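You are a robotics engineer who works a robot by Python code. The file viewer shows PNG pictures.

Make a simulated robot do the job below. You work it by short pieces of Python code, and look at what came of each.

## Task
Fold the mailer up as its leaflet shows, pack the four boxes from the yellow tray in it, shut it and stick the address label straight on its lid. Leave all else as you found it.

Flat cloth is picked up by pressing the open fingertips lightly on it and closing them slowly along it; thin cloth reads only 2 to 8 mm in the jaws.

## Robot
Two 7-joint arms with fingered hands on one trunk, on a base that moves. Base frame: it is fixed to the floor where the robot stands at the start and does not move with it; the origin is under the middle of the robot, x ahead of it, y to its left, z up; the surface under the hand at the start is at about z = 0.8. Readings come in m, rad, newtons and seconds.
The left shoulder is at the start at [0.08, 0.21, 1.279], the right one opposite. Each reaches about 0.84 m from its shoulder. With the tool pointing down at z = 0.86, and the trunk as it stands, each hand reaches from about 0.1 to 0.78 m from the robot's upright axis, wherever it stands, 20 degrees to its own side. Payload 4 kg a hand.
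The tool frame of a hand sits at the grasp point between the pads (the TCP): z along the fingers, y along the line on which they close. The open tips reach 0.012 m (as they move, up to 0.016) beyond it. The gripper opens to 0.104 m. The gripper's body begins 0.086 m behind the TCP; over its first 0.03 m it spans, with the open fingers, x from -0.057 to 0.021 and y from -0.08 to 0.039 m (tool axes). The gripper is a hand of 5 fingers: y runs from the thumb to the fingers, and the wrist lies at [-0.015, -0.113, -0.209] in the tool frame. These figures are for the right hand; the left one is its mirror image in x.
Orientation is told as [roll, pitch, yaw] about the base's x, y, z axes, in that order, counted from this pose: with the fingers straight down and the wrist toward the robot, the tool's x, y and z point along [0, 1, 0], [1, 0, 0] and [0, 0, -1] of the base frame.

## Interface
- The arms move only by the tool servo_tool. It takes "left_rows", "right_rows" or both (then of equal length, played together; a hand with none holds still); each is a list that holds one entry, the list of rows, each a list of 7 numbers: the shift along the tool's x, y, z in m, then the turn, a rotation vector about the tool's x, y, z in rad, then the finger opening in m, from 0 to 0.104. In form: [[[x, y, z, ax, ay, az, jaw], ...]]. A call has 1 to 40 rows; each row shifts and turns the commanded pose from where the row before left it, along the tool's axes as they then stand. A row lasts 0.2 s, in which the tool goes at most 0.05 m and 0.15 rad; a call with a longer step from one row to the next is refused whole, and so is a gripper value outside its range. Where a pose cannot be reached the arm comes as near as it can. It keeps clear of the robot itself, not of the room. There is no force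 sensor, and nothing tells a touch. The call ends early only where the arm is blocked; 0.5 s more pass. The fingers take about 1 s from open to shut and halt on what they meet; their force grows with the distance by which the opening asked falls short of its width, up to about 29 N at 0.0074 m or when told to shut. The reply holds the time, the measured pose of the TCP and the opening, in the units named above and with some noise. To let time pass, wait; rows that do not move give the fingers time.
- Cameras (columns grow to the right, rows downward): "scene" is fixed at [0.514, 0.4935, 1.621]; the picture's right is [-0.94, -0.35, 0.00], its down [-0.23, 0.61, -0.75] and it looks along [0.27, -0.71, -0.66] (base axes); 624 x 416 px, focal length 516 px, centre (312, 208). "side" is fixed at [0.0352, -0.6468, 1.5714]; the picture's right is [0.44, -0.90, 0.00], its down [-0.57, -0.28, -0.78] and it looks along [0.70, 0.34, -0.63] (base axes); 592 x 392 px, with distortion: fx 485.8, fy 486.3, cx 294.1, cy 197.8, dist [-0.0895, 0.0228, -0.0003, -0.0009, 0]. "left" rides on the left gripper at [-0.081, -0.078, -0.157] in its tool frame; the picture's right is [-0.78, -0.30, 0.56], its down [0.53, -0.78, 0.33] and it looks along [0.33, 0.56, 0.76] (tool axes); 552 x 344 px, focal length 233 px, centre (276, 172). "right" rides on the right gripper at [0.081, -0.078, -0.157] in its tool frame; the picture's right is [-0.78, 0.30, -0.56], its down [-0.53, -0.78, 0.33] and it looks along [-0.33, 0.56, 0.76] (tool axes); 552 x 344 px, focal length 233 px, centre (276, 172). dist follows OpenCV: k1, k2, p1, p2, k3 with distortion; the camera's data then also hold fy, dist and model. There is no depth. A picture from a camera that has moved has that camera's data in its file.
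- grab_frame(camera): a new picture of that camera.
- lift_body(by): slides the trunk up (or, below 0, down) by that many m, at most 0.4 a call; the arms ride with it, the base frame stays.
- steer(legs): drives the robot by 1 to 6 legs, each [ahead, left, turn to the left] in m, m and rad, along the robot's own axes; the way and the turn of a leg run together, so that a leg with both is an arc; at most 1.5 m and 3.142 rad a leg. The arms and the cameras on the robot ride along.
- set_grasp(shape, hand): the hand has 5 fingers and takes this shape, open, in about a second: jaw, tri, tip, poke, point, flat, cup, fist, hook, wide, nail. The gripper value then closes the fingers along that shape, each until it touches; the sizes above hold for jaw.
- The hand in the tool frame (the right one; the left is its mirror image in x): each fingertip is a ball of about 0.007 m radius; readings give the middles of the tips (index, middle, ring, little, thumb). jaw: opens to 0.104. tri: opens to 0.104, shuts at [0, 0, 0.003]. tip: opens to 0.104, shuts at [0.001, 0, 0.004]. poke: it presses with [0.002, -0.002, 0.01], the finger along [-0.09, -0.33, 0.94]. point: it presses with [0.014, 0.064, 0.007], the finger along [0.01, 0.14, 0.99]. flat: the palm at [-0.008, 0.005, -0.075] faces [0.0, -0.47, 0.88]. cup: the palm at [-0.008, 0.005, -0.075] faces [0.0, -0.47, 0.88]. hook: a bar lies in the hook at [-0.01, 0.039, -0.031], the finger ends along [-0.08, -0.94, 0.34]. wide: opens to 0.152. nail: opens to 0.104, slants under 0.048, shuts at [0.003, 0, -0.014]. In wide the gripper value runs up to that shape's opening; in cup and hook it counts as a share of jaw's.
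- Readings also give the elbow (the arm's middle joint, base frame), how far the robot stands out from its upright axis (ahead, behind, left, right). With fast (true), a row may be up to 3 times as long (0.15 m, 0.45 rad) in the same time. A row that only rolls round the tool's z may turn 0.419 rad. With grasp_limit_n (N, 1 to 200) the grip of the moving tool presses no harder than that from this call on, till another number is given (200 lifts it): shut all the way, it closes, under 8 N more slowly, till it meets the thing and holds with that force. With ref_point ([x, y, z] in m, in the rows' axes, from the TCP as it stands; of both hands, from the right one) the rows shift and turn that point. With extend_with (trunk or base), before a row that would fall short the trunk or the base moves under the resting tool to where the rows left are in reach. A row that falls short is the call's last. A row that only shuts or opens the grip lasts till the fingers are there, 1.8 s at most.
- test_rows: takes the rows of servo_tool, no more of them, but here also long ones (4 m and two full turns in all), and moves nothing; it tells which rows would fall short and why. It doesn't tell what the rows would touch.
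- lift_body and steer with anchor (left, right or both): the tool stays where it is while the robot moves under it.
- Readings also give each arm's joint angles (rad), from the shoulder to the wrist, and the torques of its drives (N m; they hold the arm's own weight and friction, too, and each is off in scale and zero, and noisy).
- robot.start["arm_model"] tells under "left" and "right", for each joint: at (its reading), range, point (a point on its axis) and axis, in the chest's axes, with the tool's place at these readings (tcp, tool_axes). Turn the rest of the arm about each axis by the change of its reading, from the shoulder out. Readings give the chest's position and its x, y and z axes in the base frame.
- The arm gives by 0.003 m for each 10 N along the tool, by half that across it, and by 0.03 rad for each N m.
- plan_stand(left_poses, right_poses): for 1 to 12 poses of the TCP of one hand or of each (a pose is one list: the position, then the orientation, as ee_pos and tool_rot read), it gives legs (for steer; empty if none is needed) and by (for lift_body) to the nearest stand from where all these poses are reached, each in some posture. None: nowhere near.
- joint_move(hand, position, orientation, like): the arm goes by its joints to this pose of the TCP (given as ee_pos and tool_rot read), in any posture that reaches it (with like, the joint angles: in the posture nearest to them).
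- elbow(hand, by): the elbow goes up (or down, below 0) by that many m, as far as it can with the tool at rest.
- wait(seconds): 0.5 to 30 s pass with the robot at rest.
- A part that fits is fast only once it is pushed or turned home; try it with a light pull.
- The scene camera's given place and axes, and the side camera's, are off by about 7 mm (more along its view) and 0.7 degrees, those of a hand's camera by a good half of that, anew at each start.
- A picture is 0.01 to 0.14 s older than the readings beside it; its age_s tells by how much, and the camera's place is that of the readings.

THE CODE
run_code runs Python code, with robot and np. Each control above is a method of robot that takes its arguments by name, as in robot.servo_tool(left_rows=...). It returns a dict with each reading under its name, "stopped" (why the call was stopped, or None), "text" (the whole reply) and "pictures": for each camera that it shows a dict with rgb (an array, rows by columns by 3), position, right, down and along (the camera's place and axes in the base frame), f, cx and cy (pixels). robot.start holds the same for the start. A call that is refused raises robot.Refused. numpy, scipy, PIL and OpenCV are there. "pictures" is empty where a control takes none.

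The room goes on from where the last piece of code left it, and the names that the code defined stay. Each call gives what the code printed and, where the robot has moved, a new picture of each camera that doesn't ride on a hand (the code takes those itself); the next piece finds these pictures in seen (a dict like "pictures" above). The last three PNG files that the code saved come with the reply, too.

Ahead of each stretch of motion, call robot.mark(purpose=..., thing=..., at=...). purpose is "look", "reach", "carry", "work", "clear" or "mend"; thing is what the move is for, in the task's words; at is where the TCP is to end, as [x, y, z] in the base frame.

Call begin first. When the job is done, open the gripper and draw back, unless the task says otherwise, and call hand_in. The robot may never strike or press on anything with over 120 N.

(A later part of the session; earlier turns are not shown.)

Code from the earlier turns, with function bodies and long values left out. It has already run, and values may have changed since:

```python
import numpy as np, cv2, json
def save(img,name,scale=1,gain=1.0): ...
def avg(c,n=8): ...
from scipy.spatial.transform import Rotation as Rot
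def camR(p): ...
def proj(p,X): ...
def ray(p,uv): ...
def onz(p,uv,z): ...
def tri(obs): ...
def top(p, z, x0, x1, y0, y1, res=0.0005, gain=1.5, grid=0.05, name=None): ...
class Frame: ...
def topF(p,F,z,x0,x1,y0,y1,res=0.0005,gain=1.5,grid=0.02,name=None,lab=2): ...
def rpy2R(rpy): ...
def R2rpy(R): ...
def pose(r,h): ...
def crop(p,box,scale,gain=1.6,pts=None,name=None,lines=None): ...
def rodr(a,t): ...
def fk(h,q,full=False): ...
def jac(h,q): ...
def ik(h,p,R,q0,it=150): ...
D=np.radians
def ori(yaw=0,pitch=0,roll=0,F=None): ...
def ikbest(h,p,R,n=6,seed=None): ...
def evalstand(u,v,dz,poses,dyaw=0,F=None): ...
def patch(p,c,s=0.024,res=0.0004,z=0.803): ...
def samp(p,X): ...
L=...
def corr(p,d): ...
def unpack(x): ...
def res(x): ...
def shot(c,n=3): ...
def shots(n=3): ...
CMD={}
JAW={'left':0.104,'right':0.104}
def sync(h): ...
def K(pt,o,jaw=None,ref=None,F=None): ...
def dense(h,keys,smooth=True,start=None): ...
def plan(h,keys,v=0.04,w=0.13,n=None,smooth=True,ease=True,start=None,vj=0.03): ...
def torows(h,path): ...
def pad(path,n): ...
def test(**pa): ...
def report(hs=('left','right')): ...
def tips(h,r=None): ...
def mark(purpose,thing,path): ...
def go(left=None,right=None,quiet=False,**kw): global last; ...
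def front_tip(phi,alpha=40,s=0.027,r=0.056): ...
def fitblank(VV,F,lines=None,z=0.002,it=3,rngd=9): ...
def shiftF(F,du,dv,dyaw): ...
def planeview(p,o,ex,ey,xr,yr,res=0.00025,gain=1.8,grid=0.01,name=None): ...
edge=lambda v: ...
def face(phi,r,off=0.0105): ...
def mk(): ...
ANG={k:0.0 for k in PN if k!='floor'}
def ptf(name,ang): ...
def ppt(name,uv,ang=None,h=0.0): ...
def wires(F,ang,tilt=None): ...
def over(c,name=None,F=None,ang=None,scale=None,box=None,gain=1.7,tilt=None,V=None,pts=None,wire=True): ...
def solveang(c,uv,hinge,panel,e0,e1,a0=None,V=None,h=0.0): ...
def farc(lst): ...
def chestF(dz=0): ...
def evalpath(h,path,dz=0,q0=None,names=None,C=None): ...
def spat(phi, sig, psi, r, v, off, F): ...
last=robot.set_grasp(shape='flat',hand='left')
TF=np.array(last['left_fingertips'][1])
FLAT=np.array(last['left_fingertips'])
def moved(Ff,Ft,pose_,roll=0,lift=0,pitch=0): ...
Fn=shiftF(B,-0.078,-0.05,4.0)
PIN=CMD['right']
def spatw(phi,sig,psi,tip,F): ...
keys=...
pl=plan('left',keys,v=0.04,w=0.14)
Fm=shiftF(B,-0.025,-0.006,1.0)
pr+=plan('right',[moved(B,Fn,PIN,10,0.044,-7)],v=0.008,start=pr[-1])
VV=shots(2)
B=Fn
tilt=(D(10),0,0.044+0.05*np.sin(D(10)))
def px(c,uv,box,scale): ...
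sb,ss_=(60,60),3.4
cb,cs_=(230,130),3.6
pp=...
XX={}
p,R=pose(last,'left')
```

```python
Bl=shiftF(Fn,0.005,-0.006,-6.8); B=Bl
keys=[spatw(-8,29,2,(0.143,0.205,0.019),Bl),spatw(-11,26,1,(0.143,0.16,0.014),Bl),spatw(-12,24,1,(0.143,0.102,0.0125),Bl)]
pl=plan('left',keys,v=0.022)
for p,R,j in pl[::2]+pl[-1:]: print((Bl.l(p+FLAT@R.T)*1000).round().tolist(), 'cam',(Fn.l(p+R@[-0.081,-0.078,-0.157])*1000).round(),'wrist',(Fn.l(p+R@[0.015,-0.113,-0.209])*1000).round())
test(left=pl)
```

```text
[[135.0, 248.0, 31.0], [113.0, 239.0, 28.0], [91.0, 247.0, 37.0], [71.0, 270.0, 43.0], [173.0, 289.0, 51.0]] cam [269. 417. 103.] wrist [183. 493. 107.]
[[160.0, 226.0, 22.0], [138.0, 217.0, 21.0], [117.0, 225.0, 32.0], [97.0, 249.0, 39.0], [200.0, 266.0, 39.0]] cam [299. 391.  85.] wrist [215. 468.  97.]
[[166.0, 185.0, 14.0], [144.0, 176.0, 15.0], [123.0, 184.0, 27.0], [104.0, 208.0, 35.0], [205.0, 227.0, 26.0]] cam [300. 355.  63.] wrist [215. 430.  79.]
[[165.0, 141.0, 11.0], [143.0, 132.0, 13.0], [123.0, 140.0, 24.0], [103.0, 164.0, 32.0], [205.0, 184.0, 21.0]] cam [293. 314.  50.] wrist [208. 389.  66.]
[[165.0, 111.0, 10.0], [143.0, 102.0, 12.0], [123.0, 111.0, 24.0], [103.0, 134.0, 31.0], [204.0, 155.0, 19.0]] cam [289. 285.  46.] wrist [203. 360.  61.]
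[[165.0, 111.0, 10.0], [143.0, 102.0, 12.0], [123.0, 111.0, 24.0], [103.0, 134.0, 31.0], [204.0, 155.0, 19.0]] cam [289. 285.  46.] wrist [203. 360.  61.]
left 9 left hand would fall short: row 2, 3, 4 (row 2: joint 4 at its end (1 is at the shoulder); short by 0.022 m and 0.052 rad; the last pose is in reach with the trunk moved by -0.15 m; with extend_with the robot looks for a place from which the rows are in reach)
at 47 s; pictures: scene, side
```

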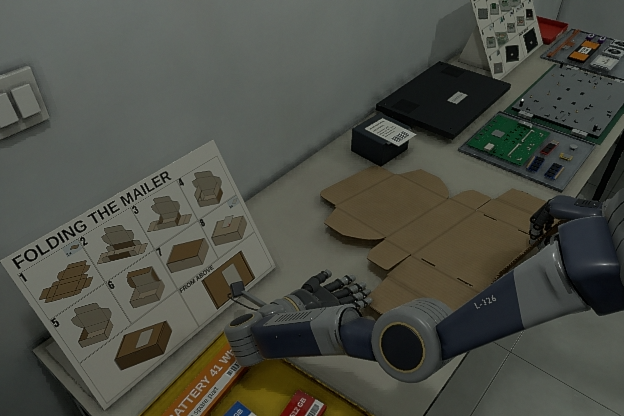

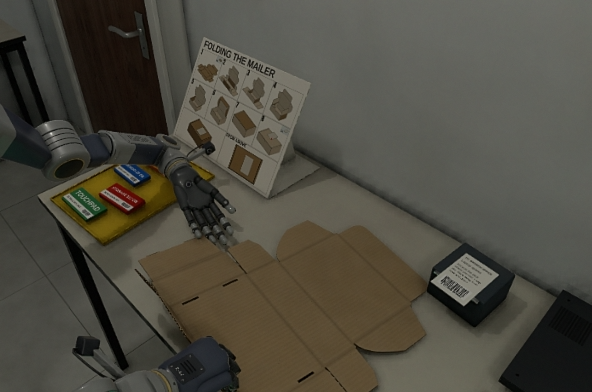

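```python
p,R=CMD['right']
Rz=Rot.from_euler('z',9,degrees=True).as_matrix()
tgt=(p+Fn.R@np.array([0.0,-0.022,0.016]),Rz@R,None)
pr=plan('right',[tgt],v=0.009,w=0.05)
test(right=pr)
mark('carry','mailer',pr)
go(right=pr)
VV=shots(3); B=Fn
over('side','a.png',box=(60,60,450,392),scale=3.4,wire=False); over('scene','b.png',box=(230,130,600,416),scale=3.6,wire=False);
```

```text
right 5 every row is in reach
t 48.4 chest z 1.279
left tcp [114.9 286.2 125.8] ypr [-91.3  58.2 179.8] err [-0.4  3.6  1.8] [0.1 0.1 0. ] gap 0.0001 q [ 0.7   0.84 -0.71  0.18  1.84 -1.9   0.9 ] tau [0.24, 7.58, 0.81, 5.54, 0.93, -1.06, -0.09]
right tcp [-87.2 -74.7 104. ] ypr [ 12.9 -19.   10.3] err [ 0.1  1.5 -1. ] [-0.2 -0.3 -0.1] gap 0.0 q [-0.44 -0.69  0.34  2.17  0.74 -0.61 -0.44] tau [-0.61, -1.27, 0.93, 6.68, 0.38, 1.03, 0.08]
at 48 s; pictures: scene, side, a.png, b.png
```

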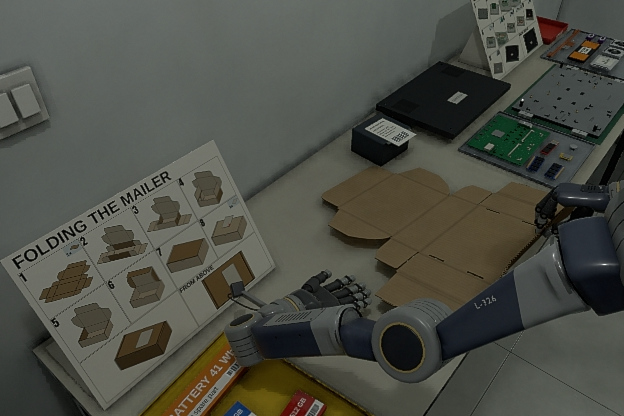

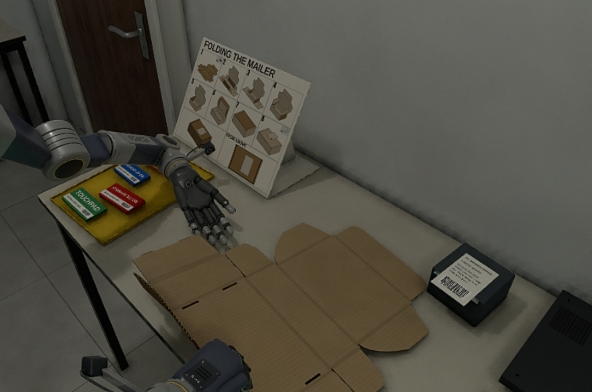

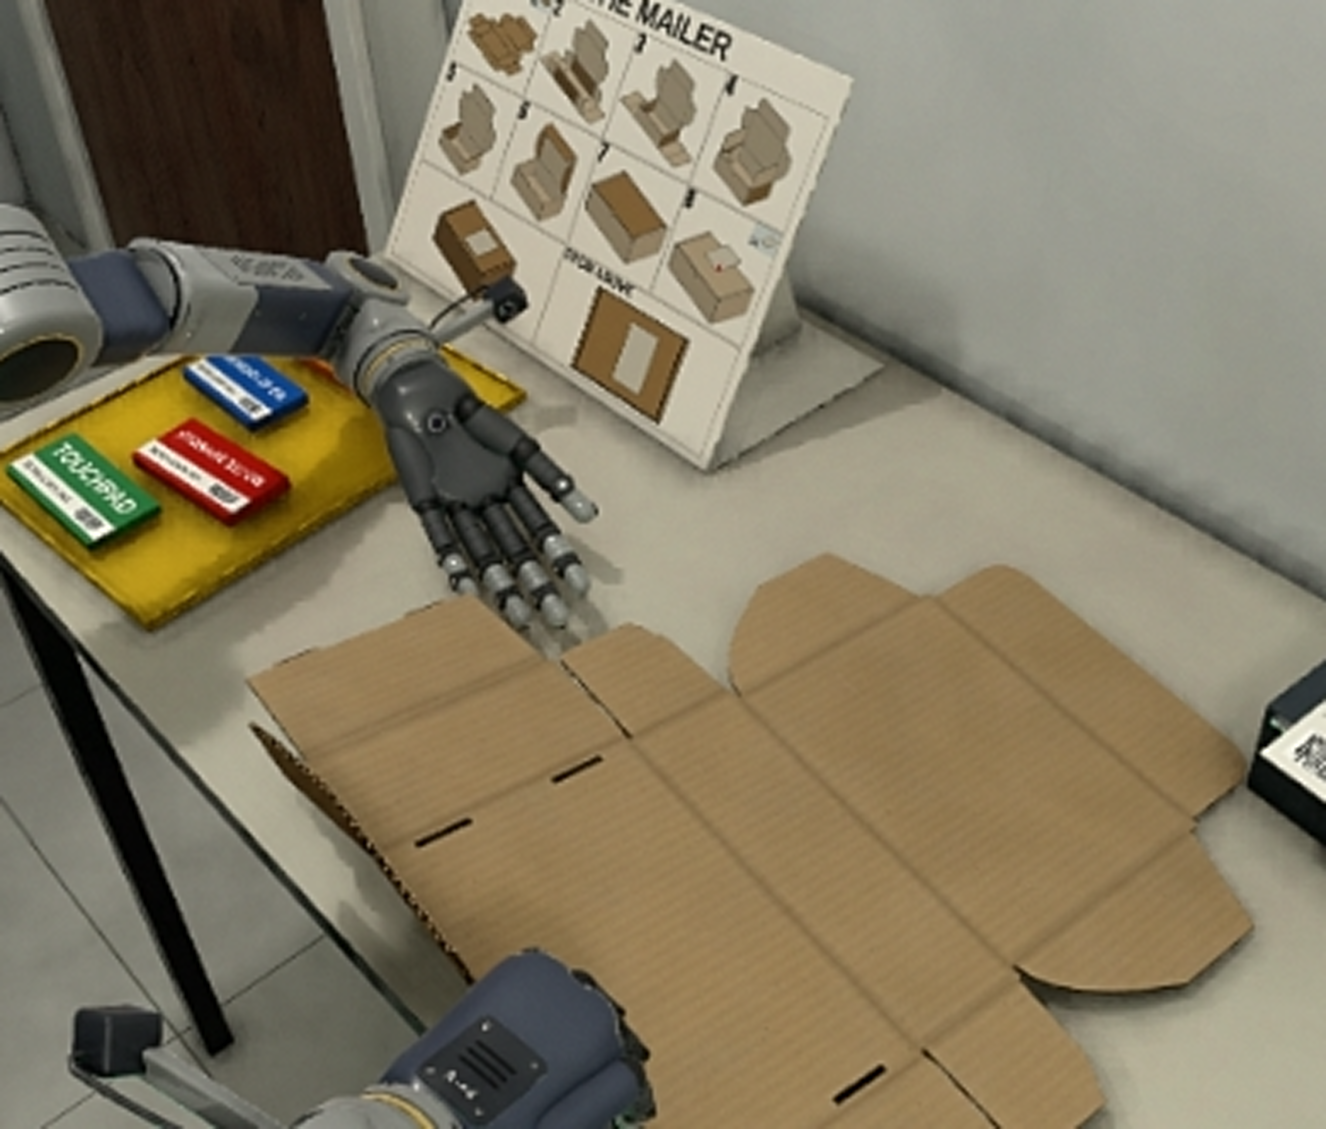

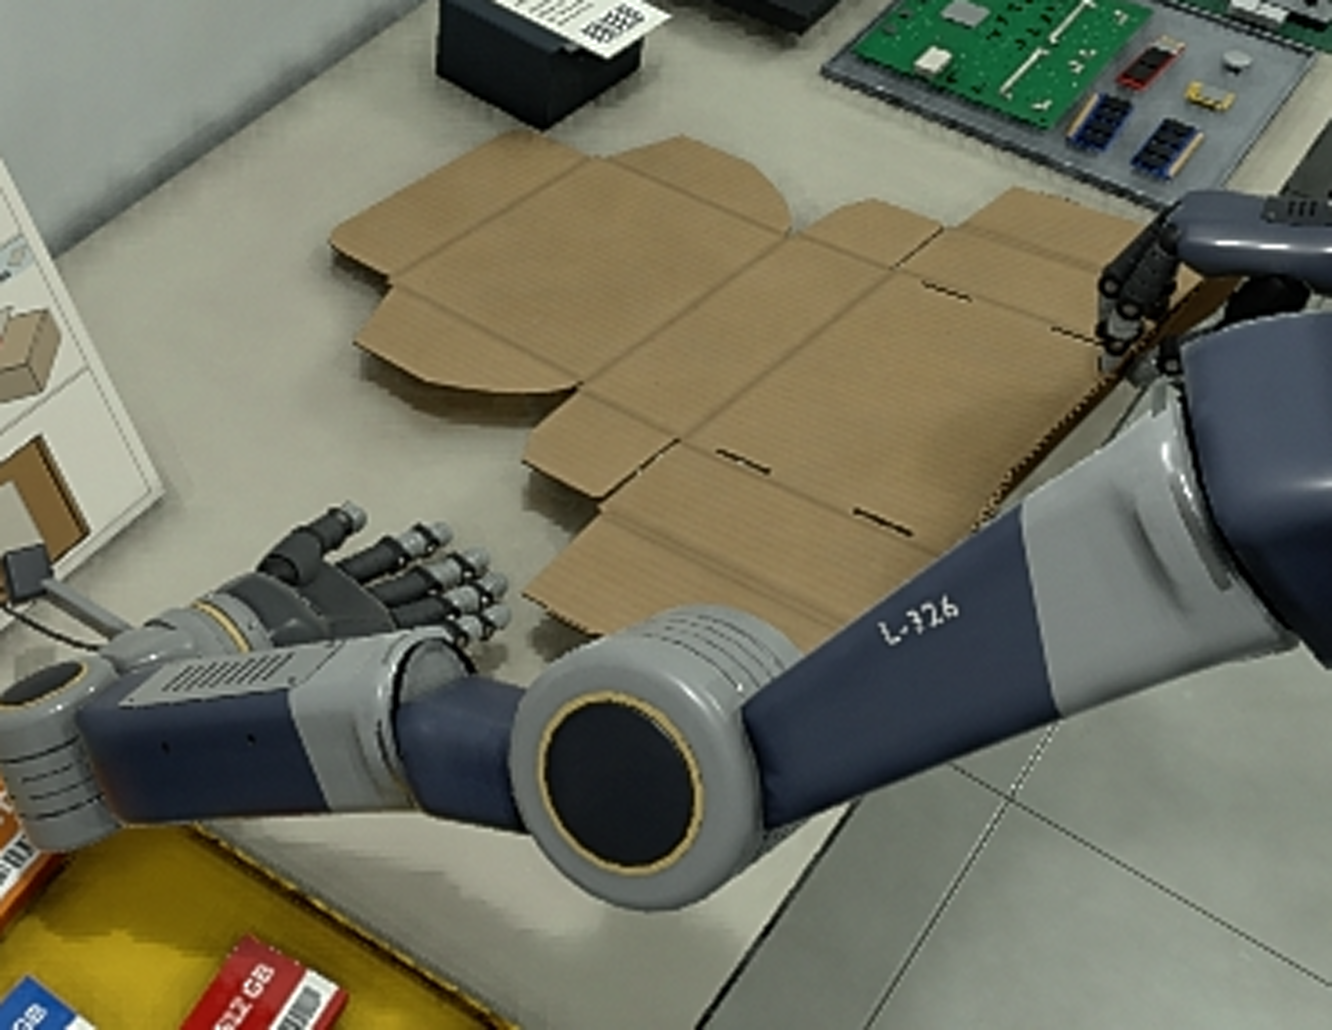

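```python
pp={'earL tip near':((564,660),(598,497),(85,198)),'earL tip far':((636,624),(524,461),(139,199)),'dustL corner':((829,552),(355,343),(287,180)),'floorBL':((630,738),(679,440),(84,123)),
'slotL1':((577,769),(743,461),(44,120)),'slotL2':((443,832),(883,521),(-44,120)),'slotR1':((860,1085),(946,291),(44,-120)),'dustR':((1254,926),(683,135),(287,-180)),'inL':((470,595),(524,595),(76,280))}
for k,(a,b,fl) in pp.items():
    X,e=tri([(VV['side'],px(0,a,np.array(sb),ss_)),(VV['scene'],px(0,b,np.array(cb),cs_))]); XX[k]=X; print(k,fl,(Fn.l(X)*1000).round(1),np.round(e[0]*1000,1))
d=Fn.l(XX['slotL1'])-Fn.l(XX['slotR1']); yw=-np.degrees(np.arctan2(d[0],d[1])); m=(Fn.l(XX['slotL1'])+Fn.l(XX['slotR1']))/2
Bl=shiftF(shiftF(Fn,m[0],m[1],yw),-0.044,0,0); print(yw,Fn.l(Bl.o)); B=Bl
for k in XX: print(k,(Bl.l(XX[k])*1000).round())
keys=[spatw(-4,30,2,(0.141,0.205,0.024),Bl),spatw(-8,28,1,(0.141,0.16,0.017),Bl),spatw(-9,27,1,(0.141,0.102,0.0135),Bl)]
pl=plan('left',keys,v=0.022)
for p,R,j in pl[::2]+pl[-1:]: print((Bl.l(p+FLAT@R.T)*1000).round().tolist(), 'cam',(Fn.l(p+R@[-0.081,-0.078,-0.157])*1000).round(),'wrist',(Fn.l(p+R@[0.015,-0.113,-0.209])*1000).round())
test(left=pl)
```

```text
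earL tip near (85, 198) [100.1 167.9  54.9] 0.1
earL tip far (139, 199) [152.4 166.   48.7] 1.8
dustL corner (287, 180) [296.2 140.4  35.2] 1.0
floorBL (84, 123) [91.4 96.2 49.8] 0.1
slotL1 (44, 120) [51.9 93.8 57.1] 0.1
slotL2 (-44, 120) [-33.3  97.9  72. ] 0.3
slotR1 (44, -120) [  36.6 -143.2   34.4] 0.4
dustR (287, -180) [ 272.7 -216.9    4.1] 0.0
inL (76, 280) [ 91.2 252.4  56.3] 0.3
-3.6722425978061772 [ 0.00033988 -0.02185235  0.        ]
earL tip near [ 87. 196.  55.]
earL tip far [140. 197.  49.]
dustL corner [285. 181.  35.]
floorBL [ 83. 124.  50.]
slotL1 [ 44. 119.  57.]
slotL2 [-41. 117.  72.]
slotR1 [  44. -119.   34.]
dustR [ 284. -177.    4.]
lidL [324. 114.  24.]
inL [ 73. 280.  56.]
[[149.0, 249.0, 32.0], [127.0, 241.0, 29.0], [106.0, 250.0, 37.0], [86.0, 274.0, 43.0], [188.0, 289.0, 53.0]] cam [262. 412. 105.] wrist [175. 487. 109.]
[[164.0, 211.0, 25.0], [142.0, 202.0, 23.0], [121.0, 210.0, 33.0], [100.0, 233.0, 40.0], [203.0, 251.0, 44.0]] cam [272. 376.  93.] wrist [183. 447. 102.]
[[163.0, 165.0, 16.0], [141.0, 156.0, 17.0], [120.0, 164.0, 27.0], [100.0, 187.0, 35.0], [202.0, 207.0, 31.0]] cam [269. 334.  72.] wrist [179. 404.  85.]
[[163.0, 120.0, 13.0], [141.0, 111.0, 14.0], [121.0, 119.0, 25.0], [101.0, 142.0, 32.0], [203.0, 163.0, 26.0]] cam [266. 290.  64.] wrist [177. 360.  78.]
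[[163.0, 111.0, 13.0], [141.0, 102.0, 13.0], [120.0, 110.0, 24.0], [100.0, 134.0, 32.0], [202.0, 154.0, 26.0]] cam [266. 281.  64.] wrist [176. 351.  78.]
left 8 every row is in reach
at 48 s; pictures: scene, side
```

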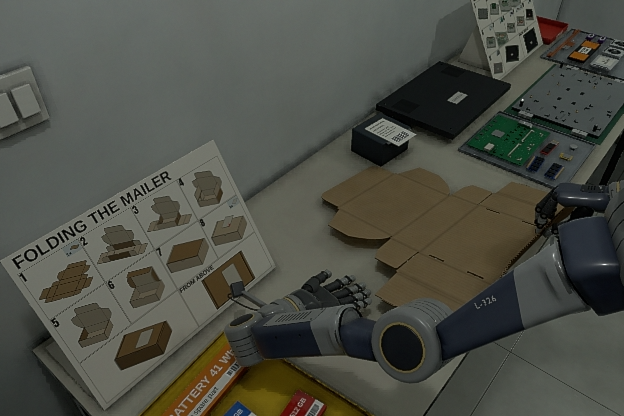

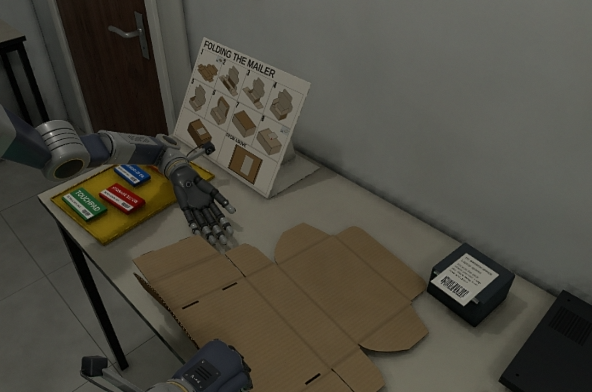

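```python
mark('reach','mailer back wall',pl)
go(left=pl,quiet=True)
p,R=CMD['right']; pl_=Fn.l(p)
pr=plan('right',[K((pl_[0]-0.002,pl_[1],0.047),(8,-12,3),F=Fn)],v=0.014,w=0.06)
mark('carry','mailer',pr)
go(right=pr)
VV=shots(3)
over('side','a.png',box=(60,60,450,392),scale=3.4); over('scene','b.png',box=(230,130,600,416),scale=3.6); over('left','c.png',wire=False);
```

```text
t 52.1 chest z 1.279
left tcp [165.1 149.6 103.8] ypr [-103.2   54.   165.1] err [-1.3  2.1  1.4] [-0.1 -0.3 -0. ] gap 0.0001 q [ 0.39  0.73 -0.55  0.23  1.94 -1.62  1.08] tau [0.17, 7.85, 0.98, 6.78, 1.34, -1.12, 0.0]
right tcp [-91.1 -54.2  47.9] ypr [ 11.6 -11.9   2.8] err [-1.5  1.1  0.9] [-0.3  0.  -0.1] gap 0.0 q [-0.33 -0.61  0.17  2.06  0.41 -0.63 -0.35] tau [-0.64, -2.59, 1.09, 5.35, -0.12, 0.53, -0.12]
at 52 s; pictures: scene, side, a.png, b.png, c.png
```

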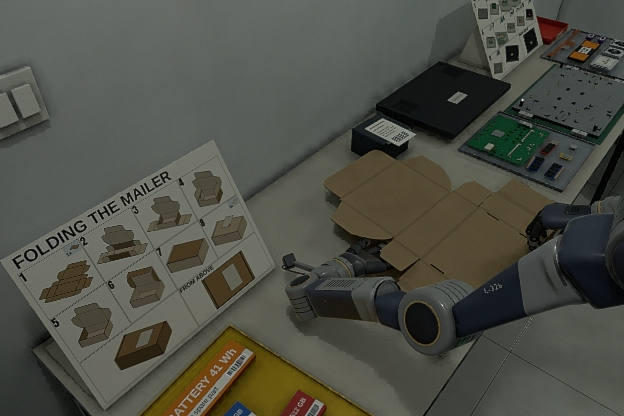

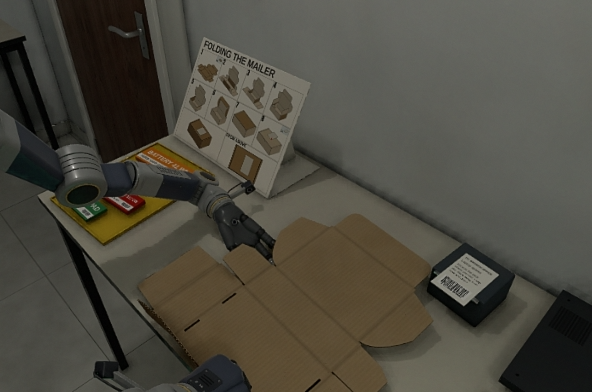

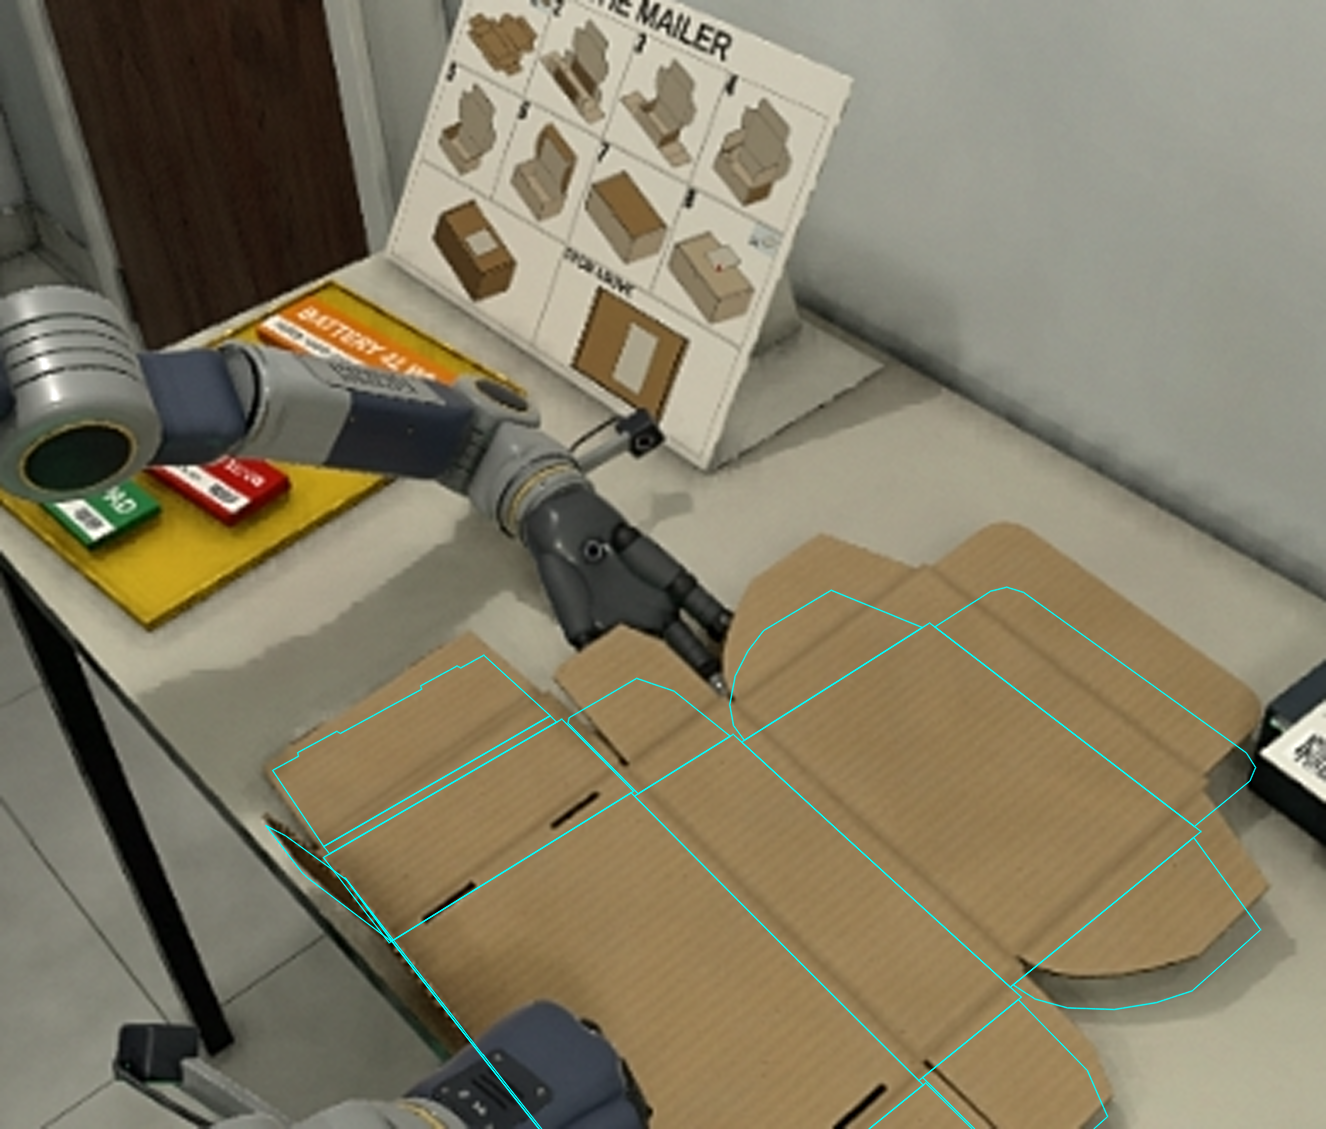

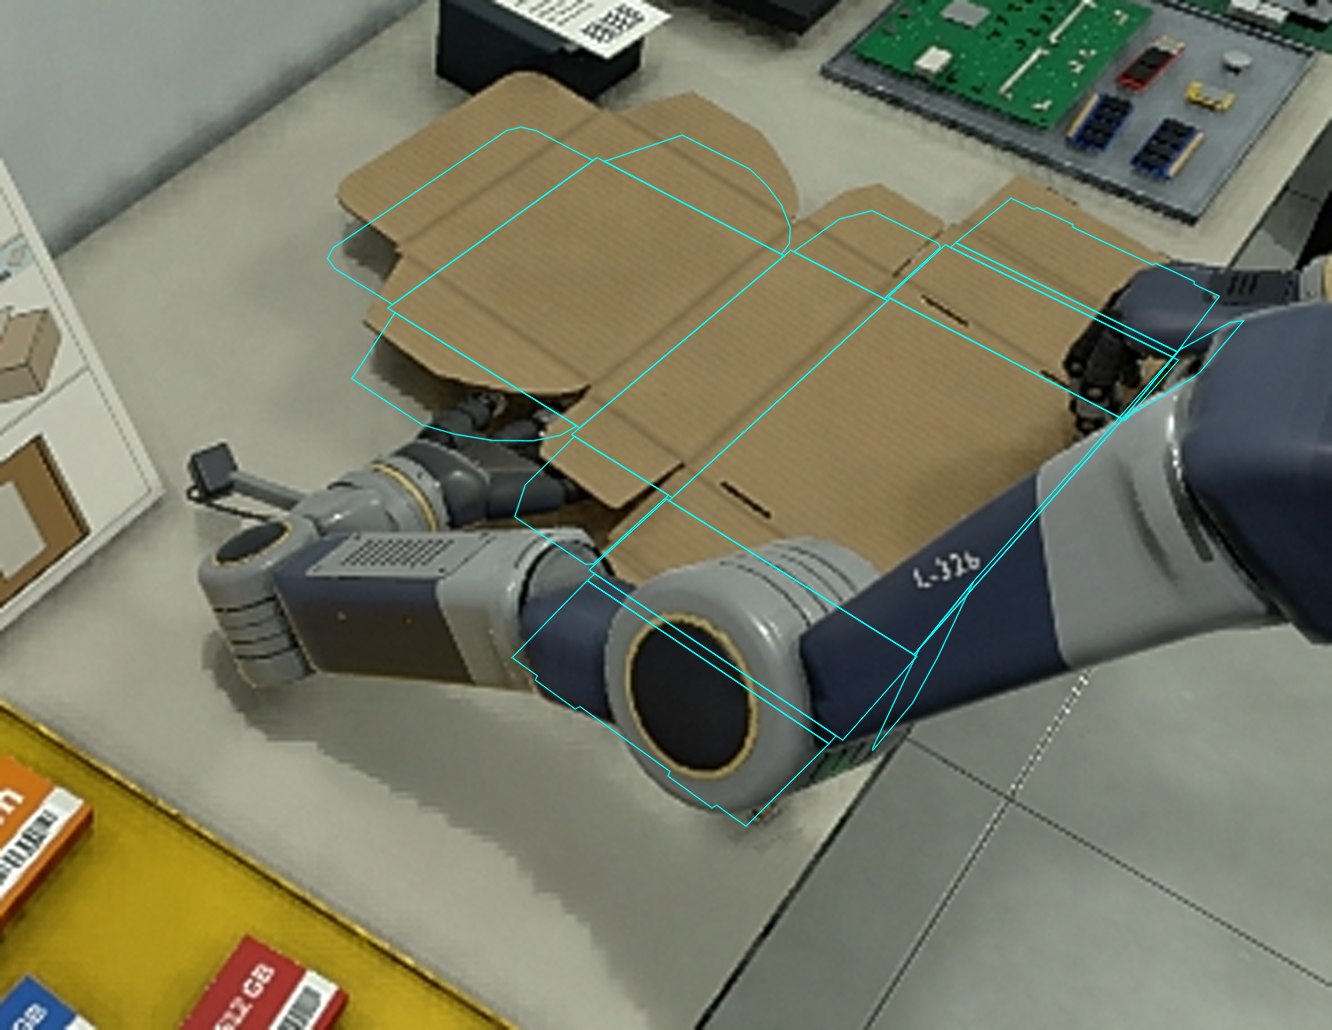

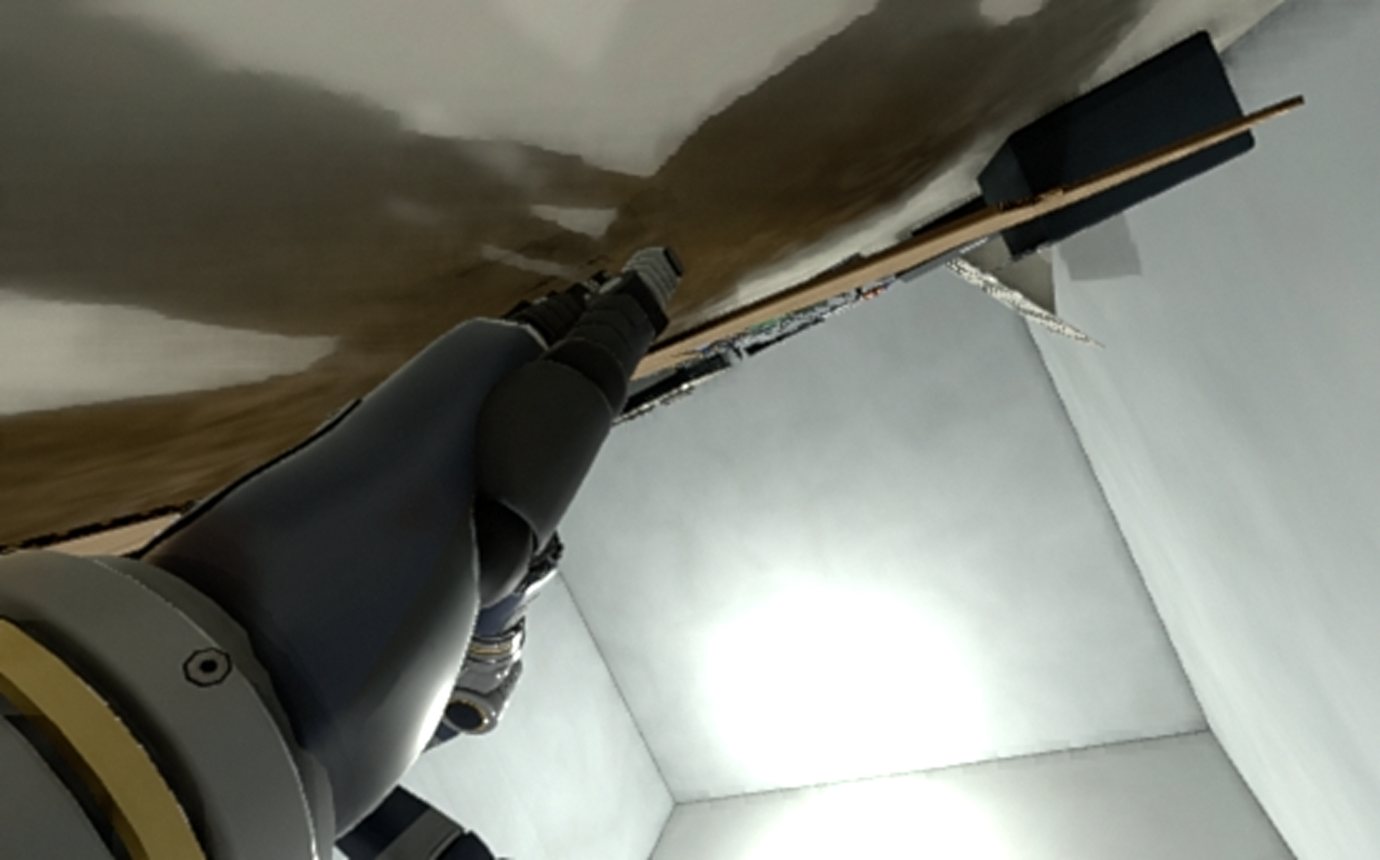

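```python
p,R=CMD['right']; pl_=B.l(p)
pr=[(p,R,0.03)]
pr+=plan('right',[K((pl_[0]-0.003,pl_[1]+0.003,0.098),(14,-10,0),0.05),K((-0.055,-0.015,0.108),(45,-4,-2),0.07),K((-0.035,0.03,0.07),(76,0,-4),0.08),K((-0.035,0.04,0.03),(80,0,-4),0.08)],v=0.03,start=pr[-1])
pr+=plan('right',[K((-0.035,0.04,0.0055),(80,0,-4),0.08)],v=0.008,start=pr[-1])
test(right=pr)
mark('reach','mailer floor',pr)
go(right=pr)
VV=shots(3)
FL=[l for l in L if l[4]=='c' and (l[1] in('ub','vs') )]+[('v','vsp',1,(-60,60),'c'),('v','vsp',-1,(-60,60),'c')]
ANG['back']=25
over('side','a.png',box=(60,60,450,392),scale=3.4); over('scene','b.png',box=(230,130,600,416),scale=3.6); over('right','c.png');
```

```text
right 19 every row is in reach
t 57.5 chest z 1.2788
left tcp [163.9 148.9 102.2] ypr [-102.5   54.4  165.9] err [-2.5  1.4 -0.2] [ 0.2 -0.8  0. ] gap 0.0001 q [ 0.38  0.73 -0.55  0.22  1.94 -1.62  1.07] tau [-0.05, 9.09, 2.16, 9.32, 2.52, -2.33, 0.26]
right tcp [-34.2  41.5  16.8] ypr [80.2 -1.  -4.6] err [ 0.8  1.5 11.3] [ 0.8 -0.8  0.2] gap 0.0797 q [-0.52  0.07  0.32  1.59  0.62 -1.45 -1.4 ] tau [-0.89, -1.59, 0.09, -1.82, -2.22, 0.17, -0.12]
at 57 s; pictures: scene, side, a.png, b.png, c.png
```

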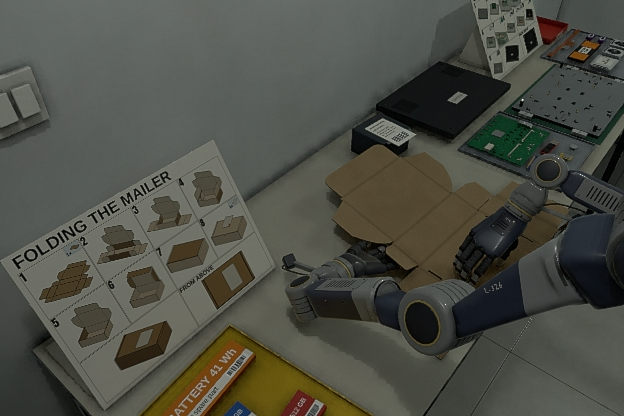

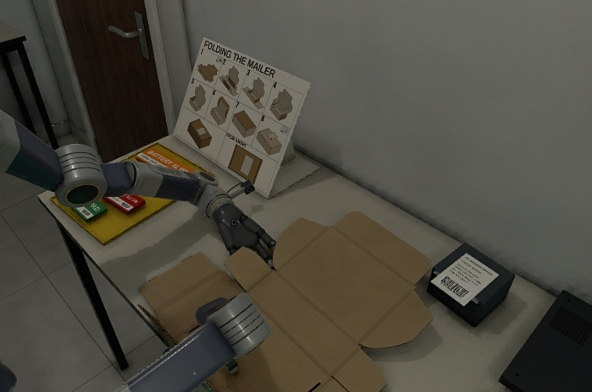

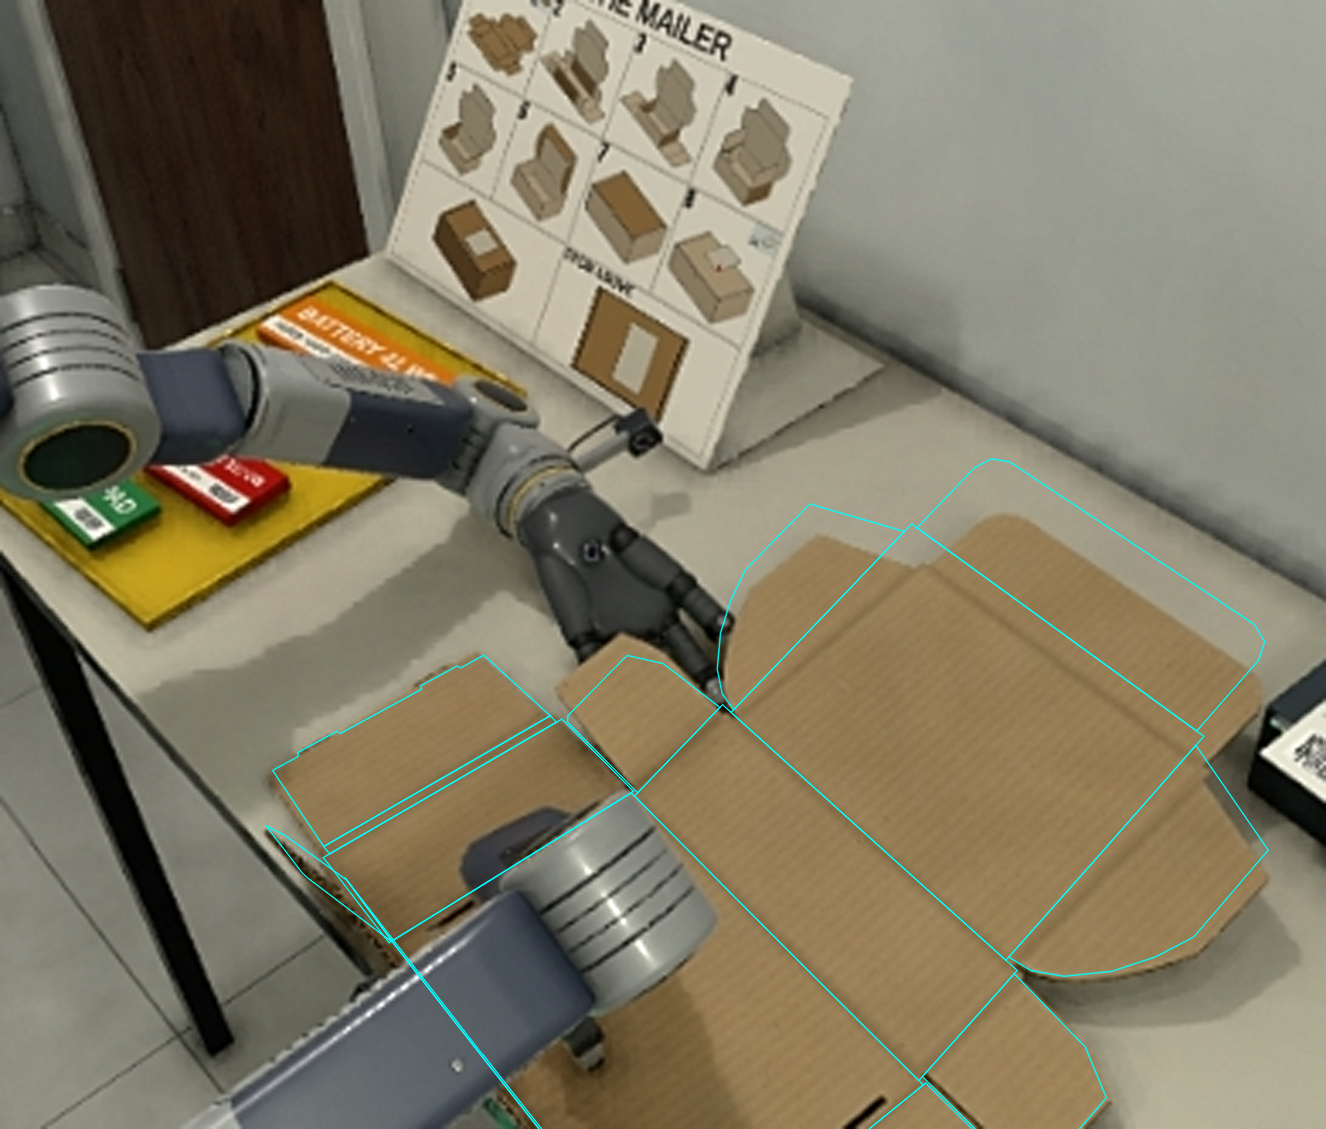

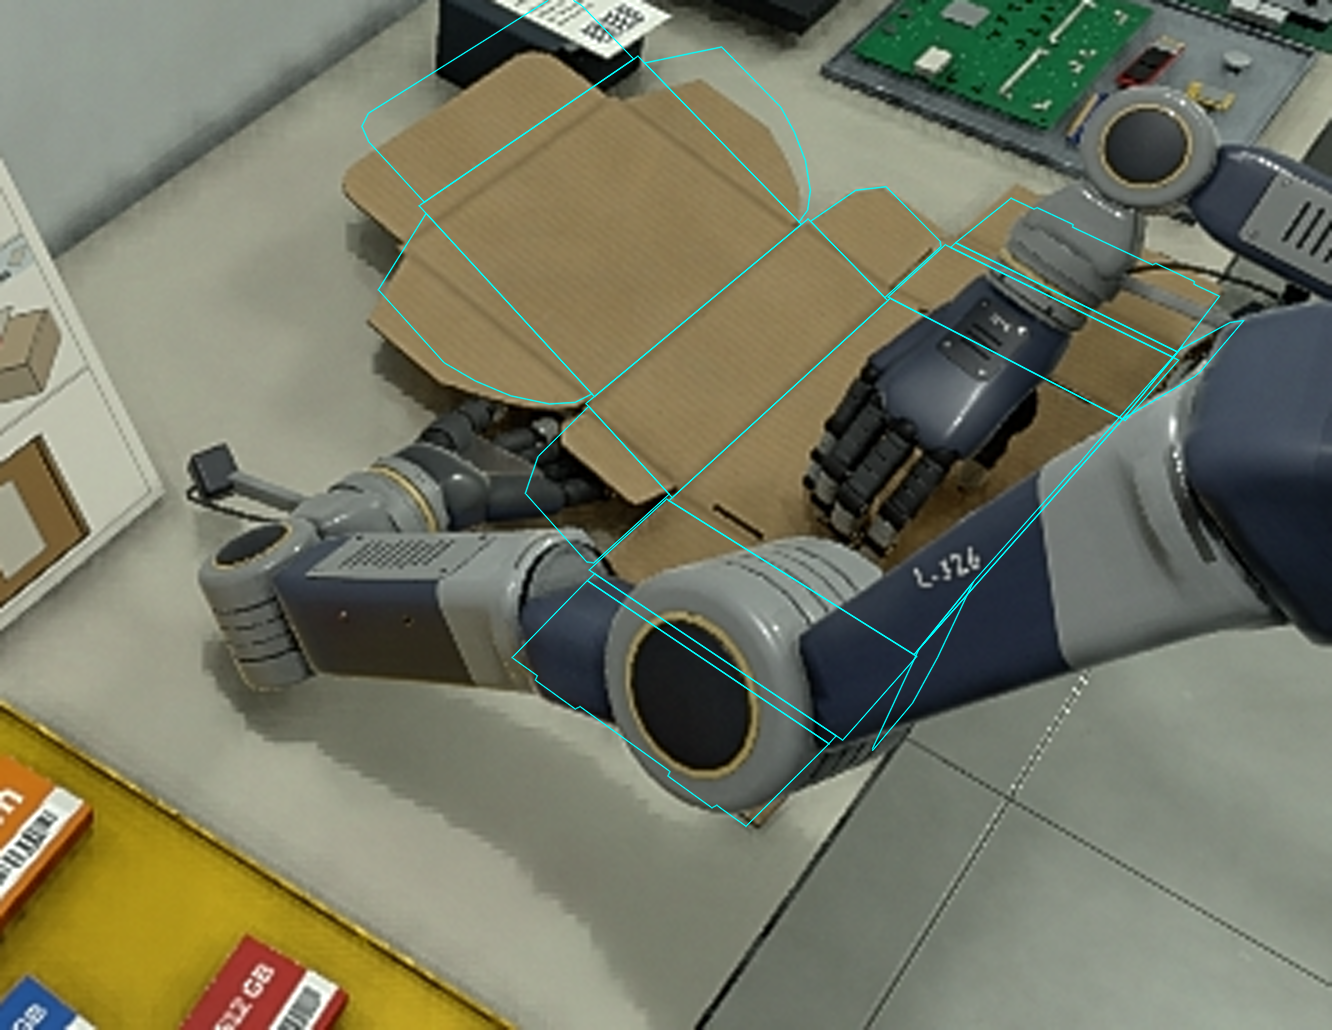

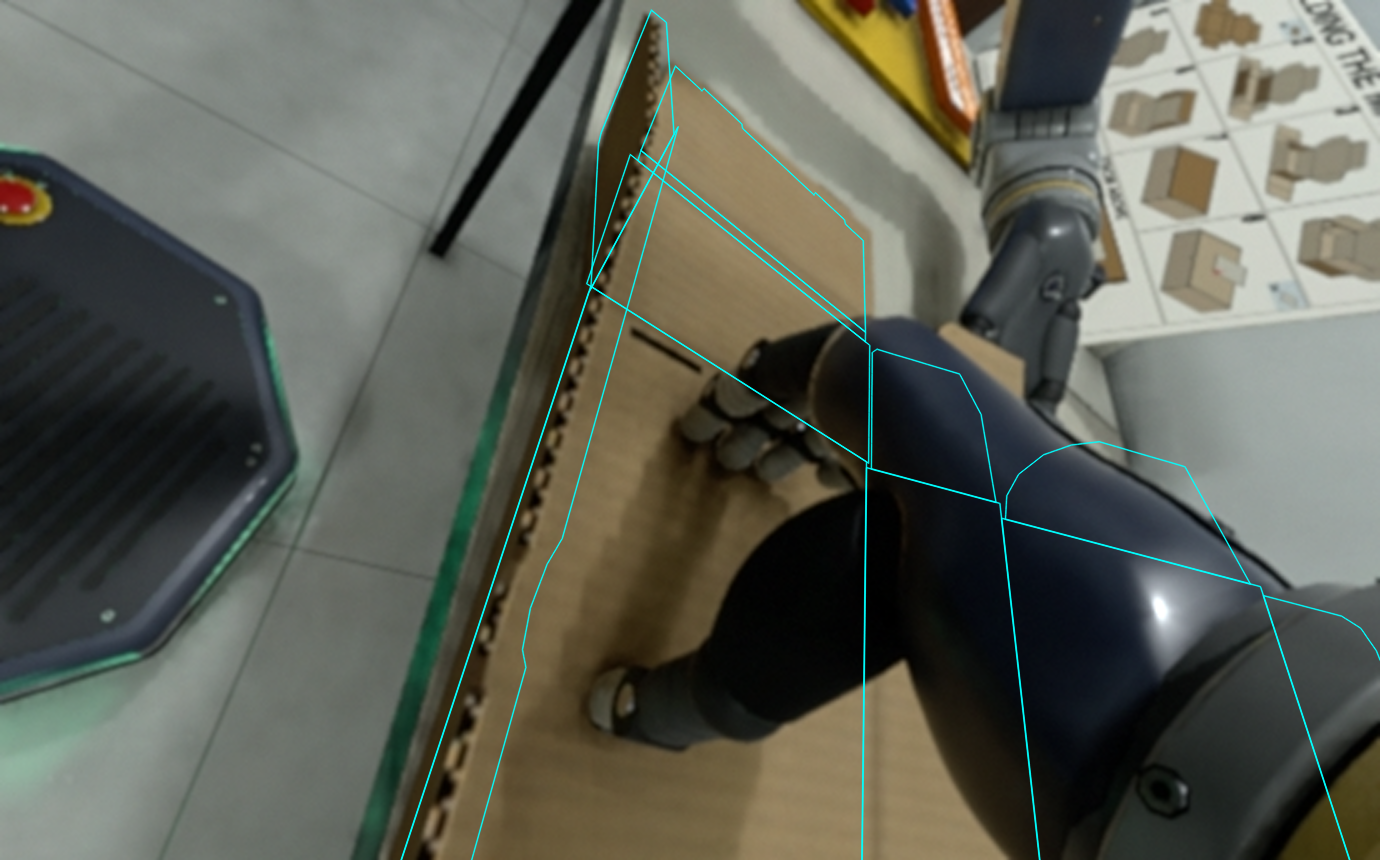

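```python
B=fitblank(VV,B,lines=FL,z=0.003)
print(B.l(Fn.o),np.degrees(B.yaw-Fn.yaw))
sp=[(20,25,2,0.058,0.10,0.009),(40,21,3,0.057,0.098,0.009),(60,13,3,0.055,0.097,0.009),(80,4,3,0.053,0.097,0.009),(100,-6,2,0.052,0.097,0.009)]
pl=plan('left',[spat(*s,B) for s in sp],v=0.02,w=0.12)
for p,R,j in pl[::3]+pl[-1:]: print((B.l(p+FLAT@R.T)*1000).round().tolist(), 'cam',(B.l(p+R@[-0.081,-0.078,-0.157])*1000).round(),'wrist',(B.l(p+R@[0.015,-0.113,-0.209])*1000).round())
sp2=[(120,-18,0,0.051,0.098,0.009),(140,-28,0,0.050,0.10,0.009)]
pl2=plan('left',[spat(*s,B) for s in sp2],v=0.02,w=0.12,start=(*pl[-1][:2],JAW['left']))
test(left=pl+pl2)
```

```text
n 23 med 0.22 pose in B0 [-37.5 -84.4   0. ] 9.53
[-0.0014294   0.02464618  0.        ] -3.1114822791497483
[[164.0, 112.0, 13.0], [142.0, 103.0, 12.0], [120.0, 111.0, 21.0], [100.0, 135.0, 27.0], [202.0, 154.0, 29.0]] cam [244. 319.  68.] wrist [151. 385.  75.]
[[160.0, 109.0, 19.0], [140.0, 100.0, 11.0], [117.0, 109.0, 13.0], [96.0, 133.0, 11.0], [192.0, 152.0, 47.0]] cam [219. 318.  94.] wrist [130. 384.  67.]
[[150.0, 107.0, 40.0], [133.0, 98.0, 26.0], [111.0, 108.0, 19.0], [93.0, 132.0, 10.0], [172.0, 150.0, 75.0]] cam [189. 317. 124.] wrist [117. 384.  65.]
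[[134.0, 106.0, 60.0], [121.0, 97.0, 41.0], [104.0, 108.0, 27.0], [92.0, 132.0, 11.0], [147.0, 150.0, 97.0]] cam [164. 320. 137.] wrist [121. 386.  54.]
[[113.0, 106.0, 71.0], [105.0, 97.0, 50.0], [95.0, 108.0, 31.0], [92.0, 132.0, 10.0], [120.0, 151.0, 109.0]] cam [147. 320. 146.] wrist [141. 384.  51.]
[[91.0, 106.0, 77.0], [89.0, 97.0, 54.0], [87.0, 109.0, 33.0], [95.0, 132.0, 12.0], [94.0, 151.0, 115.0]] cam [134. 317. 157.] wrist [167. 375.  64.]
[[80.0, 106.0, 77.0], [81.0, 97.0, 54.0], [83.0, 109.0, 32.0], [95.0, 131.0, 14.0], [81.0, 151.0, 115.0]] cam [127. 313. 163.] wrist [178. 369.  76.]
left 26 left hand would fall short: row 14, 16, 19 (row 14: joint 4 at its end (1 is at the shoulder); short by 0.005 m and 0.052 rad; another posture of the arm reaches the last pose; with extend_with the robot looks for a place from which the rows are in reach)
at 57 s; pictures: scene, side
```

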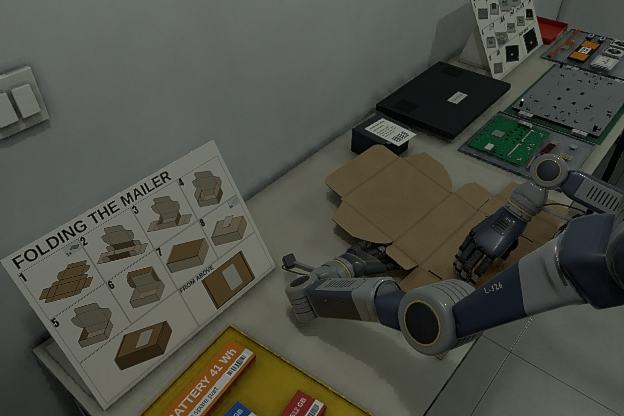

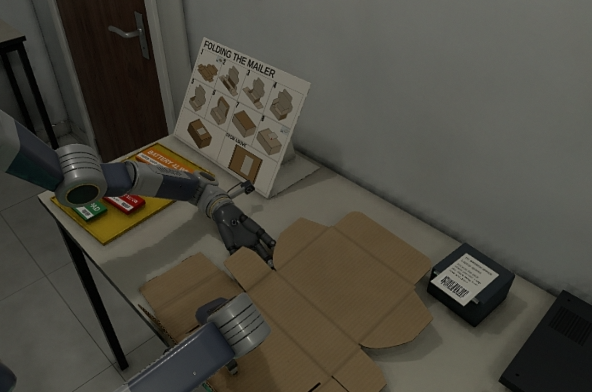

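```python
sp=[(12,27,3,0.060,0.10,-0.002),(38,24,7,0.060,0.098,0.006),(60,17,12,0.058,0.097,0.009),(80,9,15,0.056,0.097,0.009),(100,0,15,0.054,0.097,0.009)]
pl=plan('left',[spat(*s,B) for s in sp],v=0.02,w=0.13)
sp2=[(120,-12,12,0.053,0.098,0.009),(140,-24,8,0.052,0.10,0.009)]
pl2=plan('left',[spat(*s,B) for s in sp2],v=0.02,w=0.12,start=(*pl[-1][:2],JAW['left']))
for p,R,j in pl[::3]+pl2[::2]: print((B.l(p+FLAT@R.T)*1000).round().tolist(), 'cam',(B.l(p+R@[-0.081,-0.078,-0.157])*1000).round(),'wrist',(B.l(p+R@[0.015,-0.113,-0.209])*1000).round())
test(left=pl+pl2)
```

```text
[[164.0, 112.0, 14.0], [142.0, 103.0, 13.0], [120.0, 111.0, 22.0], [100.0, 135.0, 28.0], [202.0, 154.0, 30.0]] cam [244. 319.  72.] wrist [150. 384.  78.]
[[159.0, 107.0, 27.0], [139.0, 99.0, 19.0], [116.0, 109.0, 19.0], [95.0, 133.0, 17.0], [190.0, 148.0, 57.0]] cam [220. 312. 111.] wrist [133. 381.  82.]
[[148.0, 105.0, 50.0], [132.0, 98.0, 34.0], [111.0, 109.0, 27.0], [95.0, 135.0, 18.0], [170.0, 144.0, 89.0]] cam [190. 307. 151.] wrist [125. 381.  92.]
[[129.0, 102.0, 68.0], [118.0, 97.0, 47.0], [103.0, 111.0, 33.0], [95.0, 138.0, 19.0], [141.0, 140.0, 113.0]] cam [163. 300. 179.] wrist [133. 380. 103.]
[[102.0, 101.0, 79.0], [98.0, 97.0, 56.0], [91.0, 112.0, 38.0], [92.0, 140.0, 23.0], [104.0, 137.0, 126.0]] cam [127. 294. 201.] wrist [137. 376. 122.]
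[[79.0, 101.0, 80.0], [81.0, 97.0, 56.0], [81.0, 113.0, 37.0], [90.0, 140.0, 24.0], [73.0, 137.0, 126.0]] cam [ 95. 291. 208.] wrist [138. 369. 136.]
[[75.0, 101.0, 79.0], [78.0, 97.0, 56.0], [80.0, 113.0, 37.0], [90.0, 140.0, 24.0], [68.0, 138.0, 125.0]] cam [ 92. 291. 208.] wrist [141. 367. 138.]
[[61.0, 102.0, 76.0], [67.0, 98.0, 53.0], [74.0, 113.0, 35.0], [90.0, 139.0, 25.0], [50.0, 139.0, 121.0]] cam [ 78. 288. 210.] wrist [147. 358. 151.]
[[47.0, 103.0, 71.0], [57.0, 98.0, 49.0], [68.0, 113.0, 33.0], [89.0, 137.0, 27.0], [33.0, 140.0, 115.0]] cam [ 61. 283. 213.] wrist [147. 345. 170.]
[[36.0, 105.0, 63.0], [49.0, 100.0, 43.0], [64.0, 114.0, 30.0], [88.0, 135.0, 29.0], [18.0, 142.0, 106.0]] cam [ 44. 276. 215.] wrist [143. 330. 191.]
left 24 every row is in reach
at 57 s; pictures: scene, side
```

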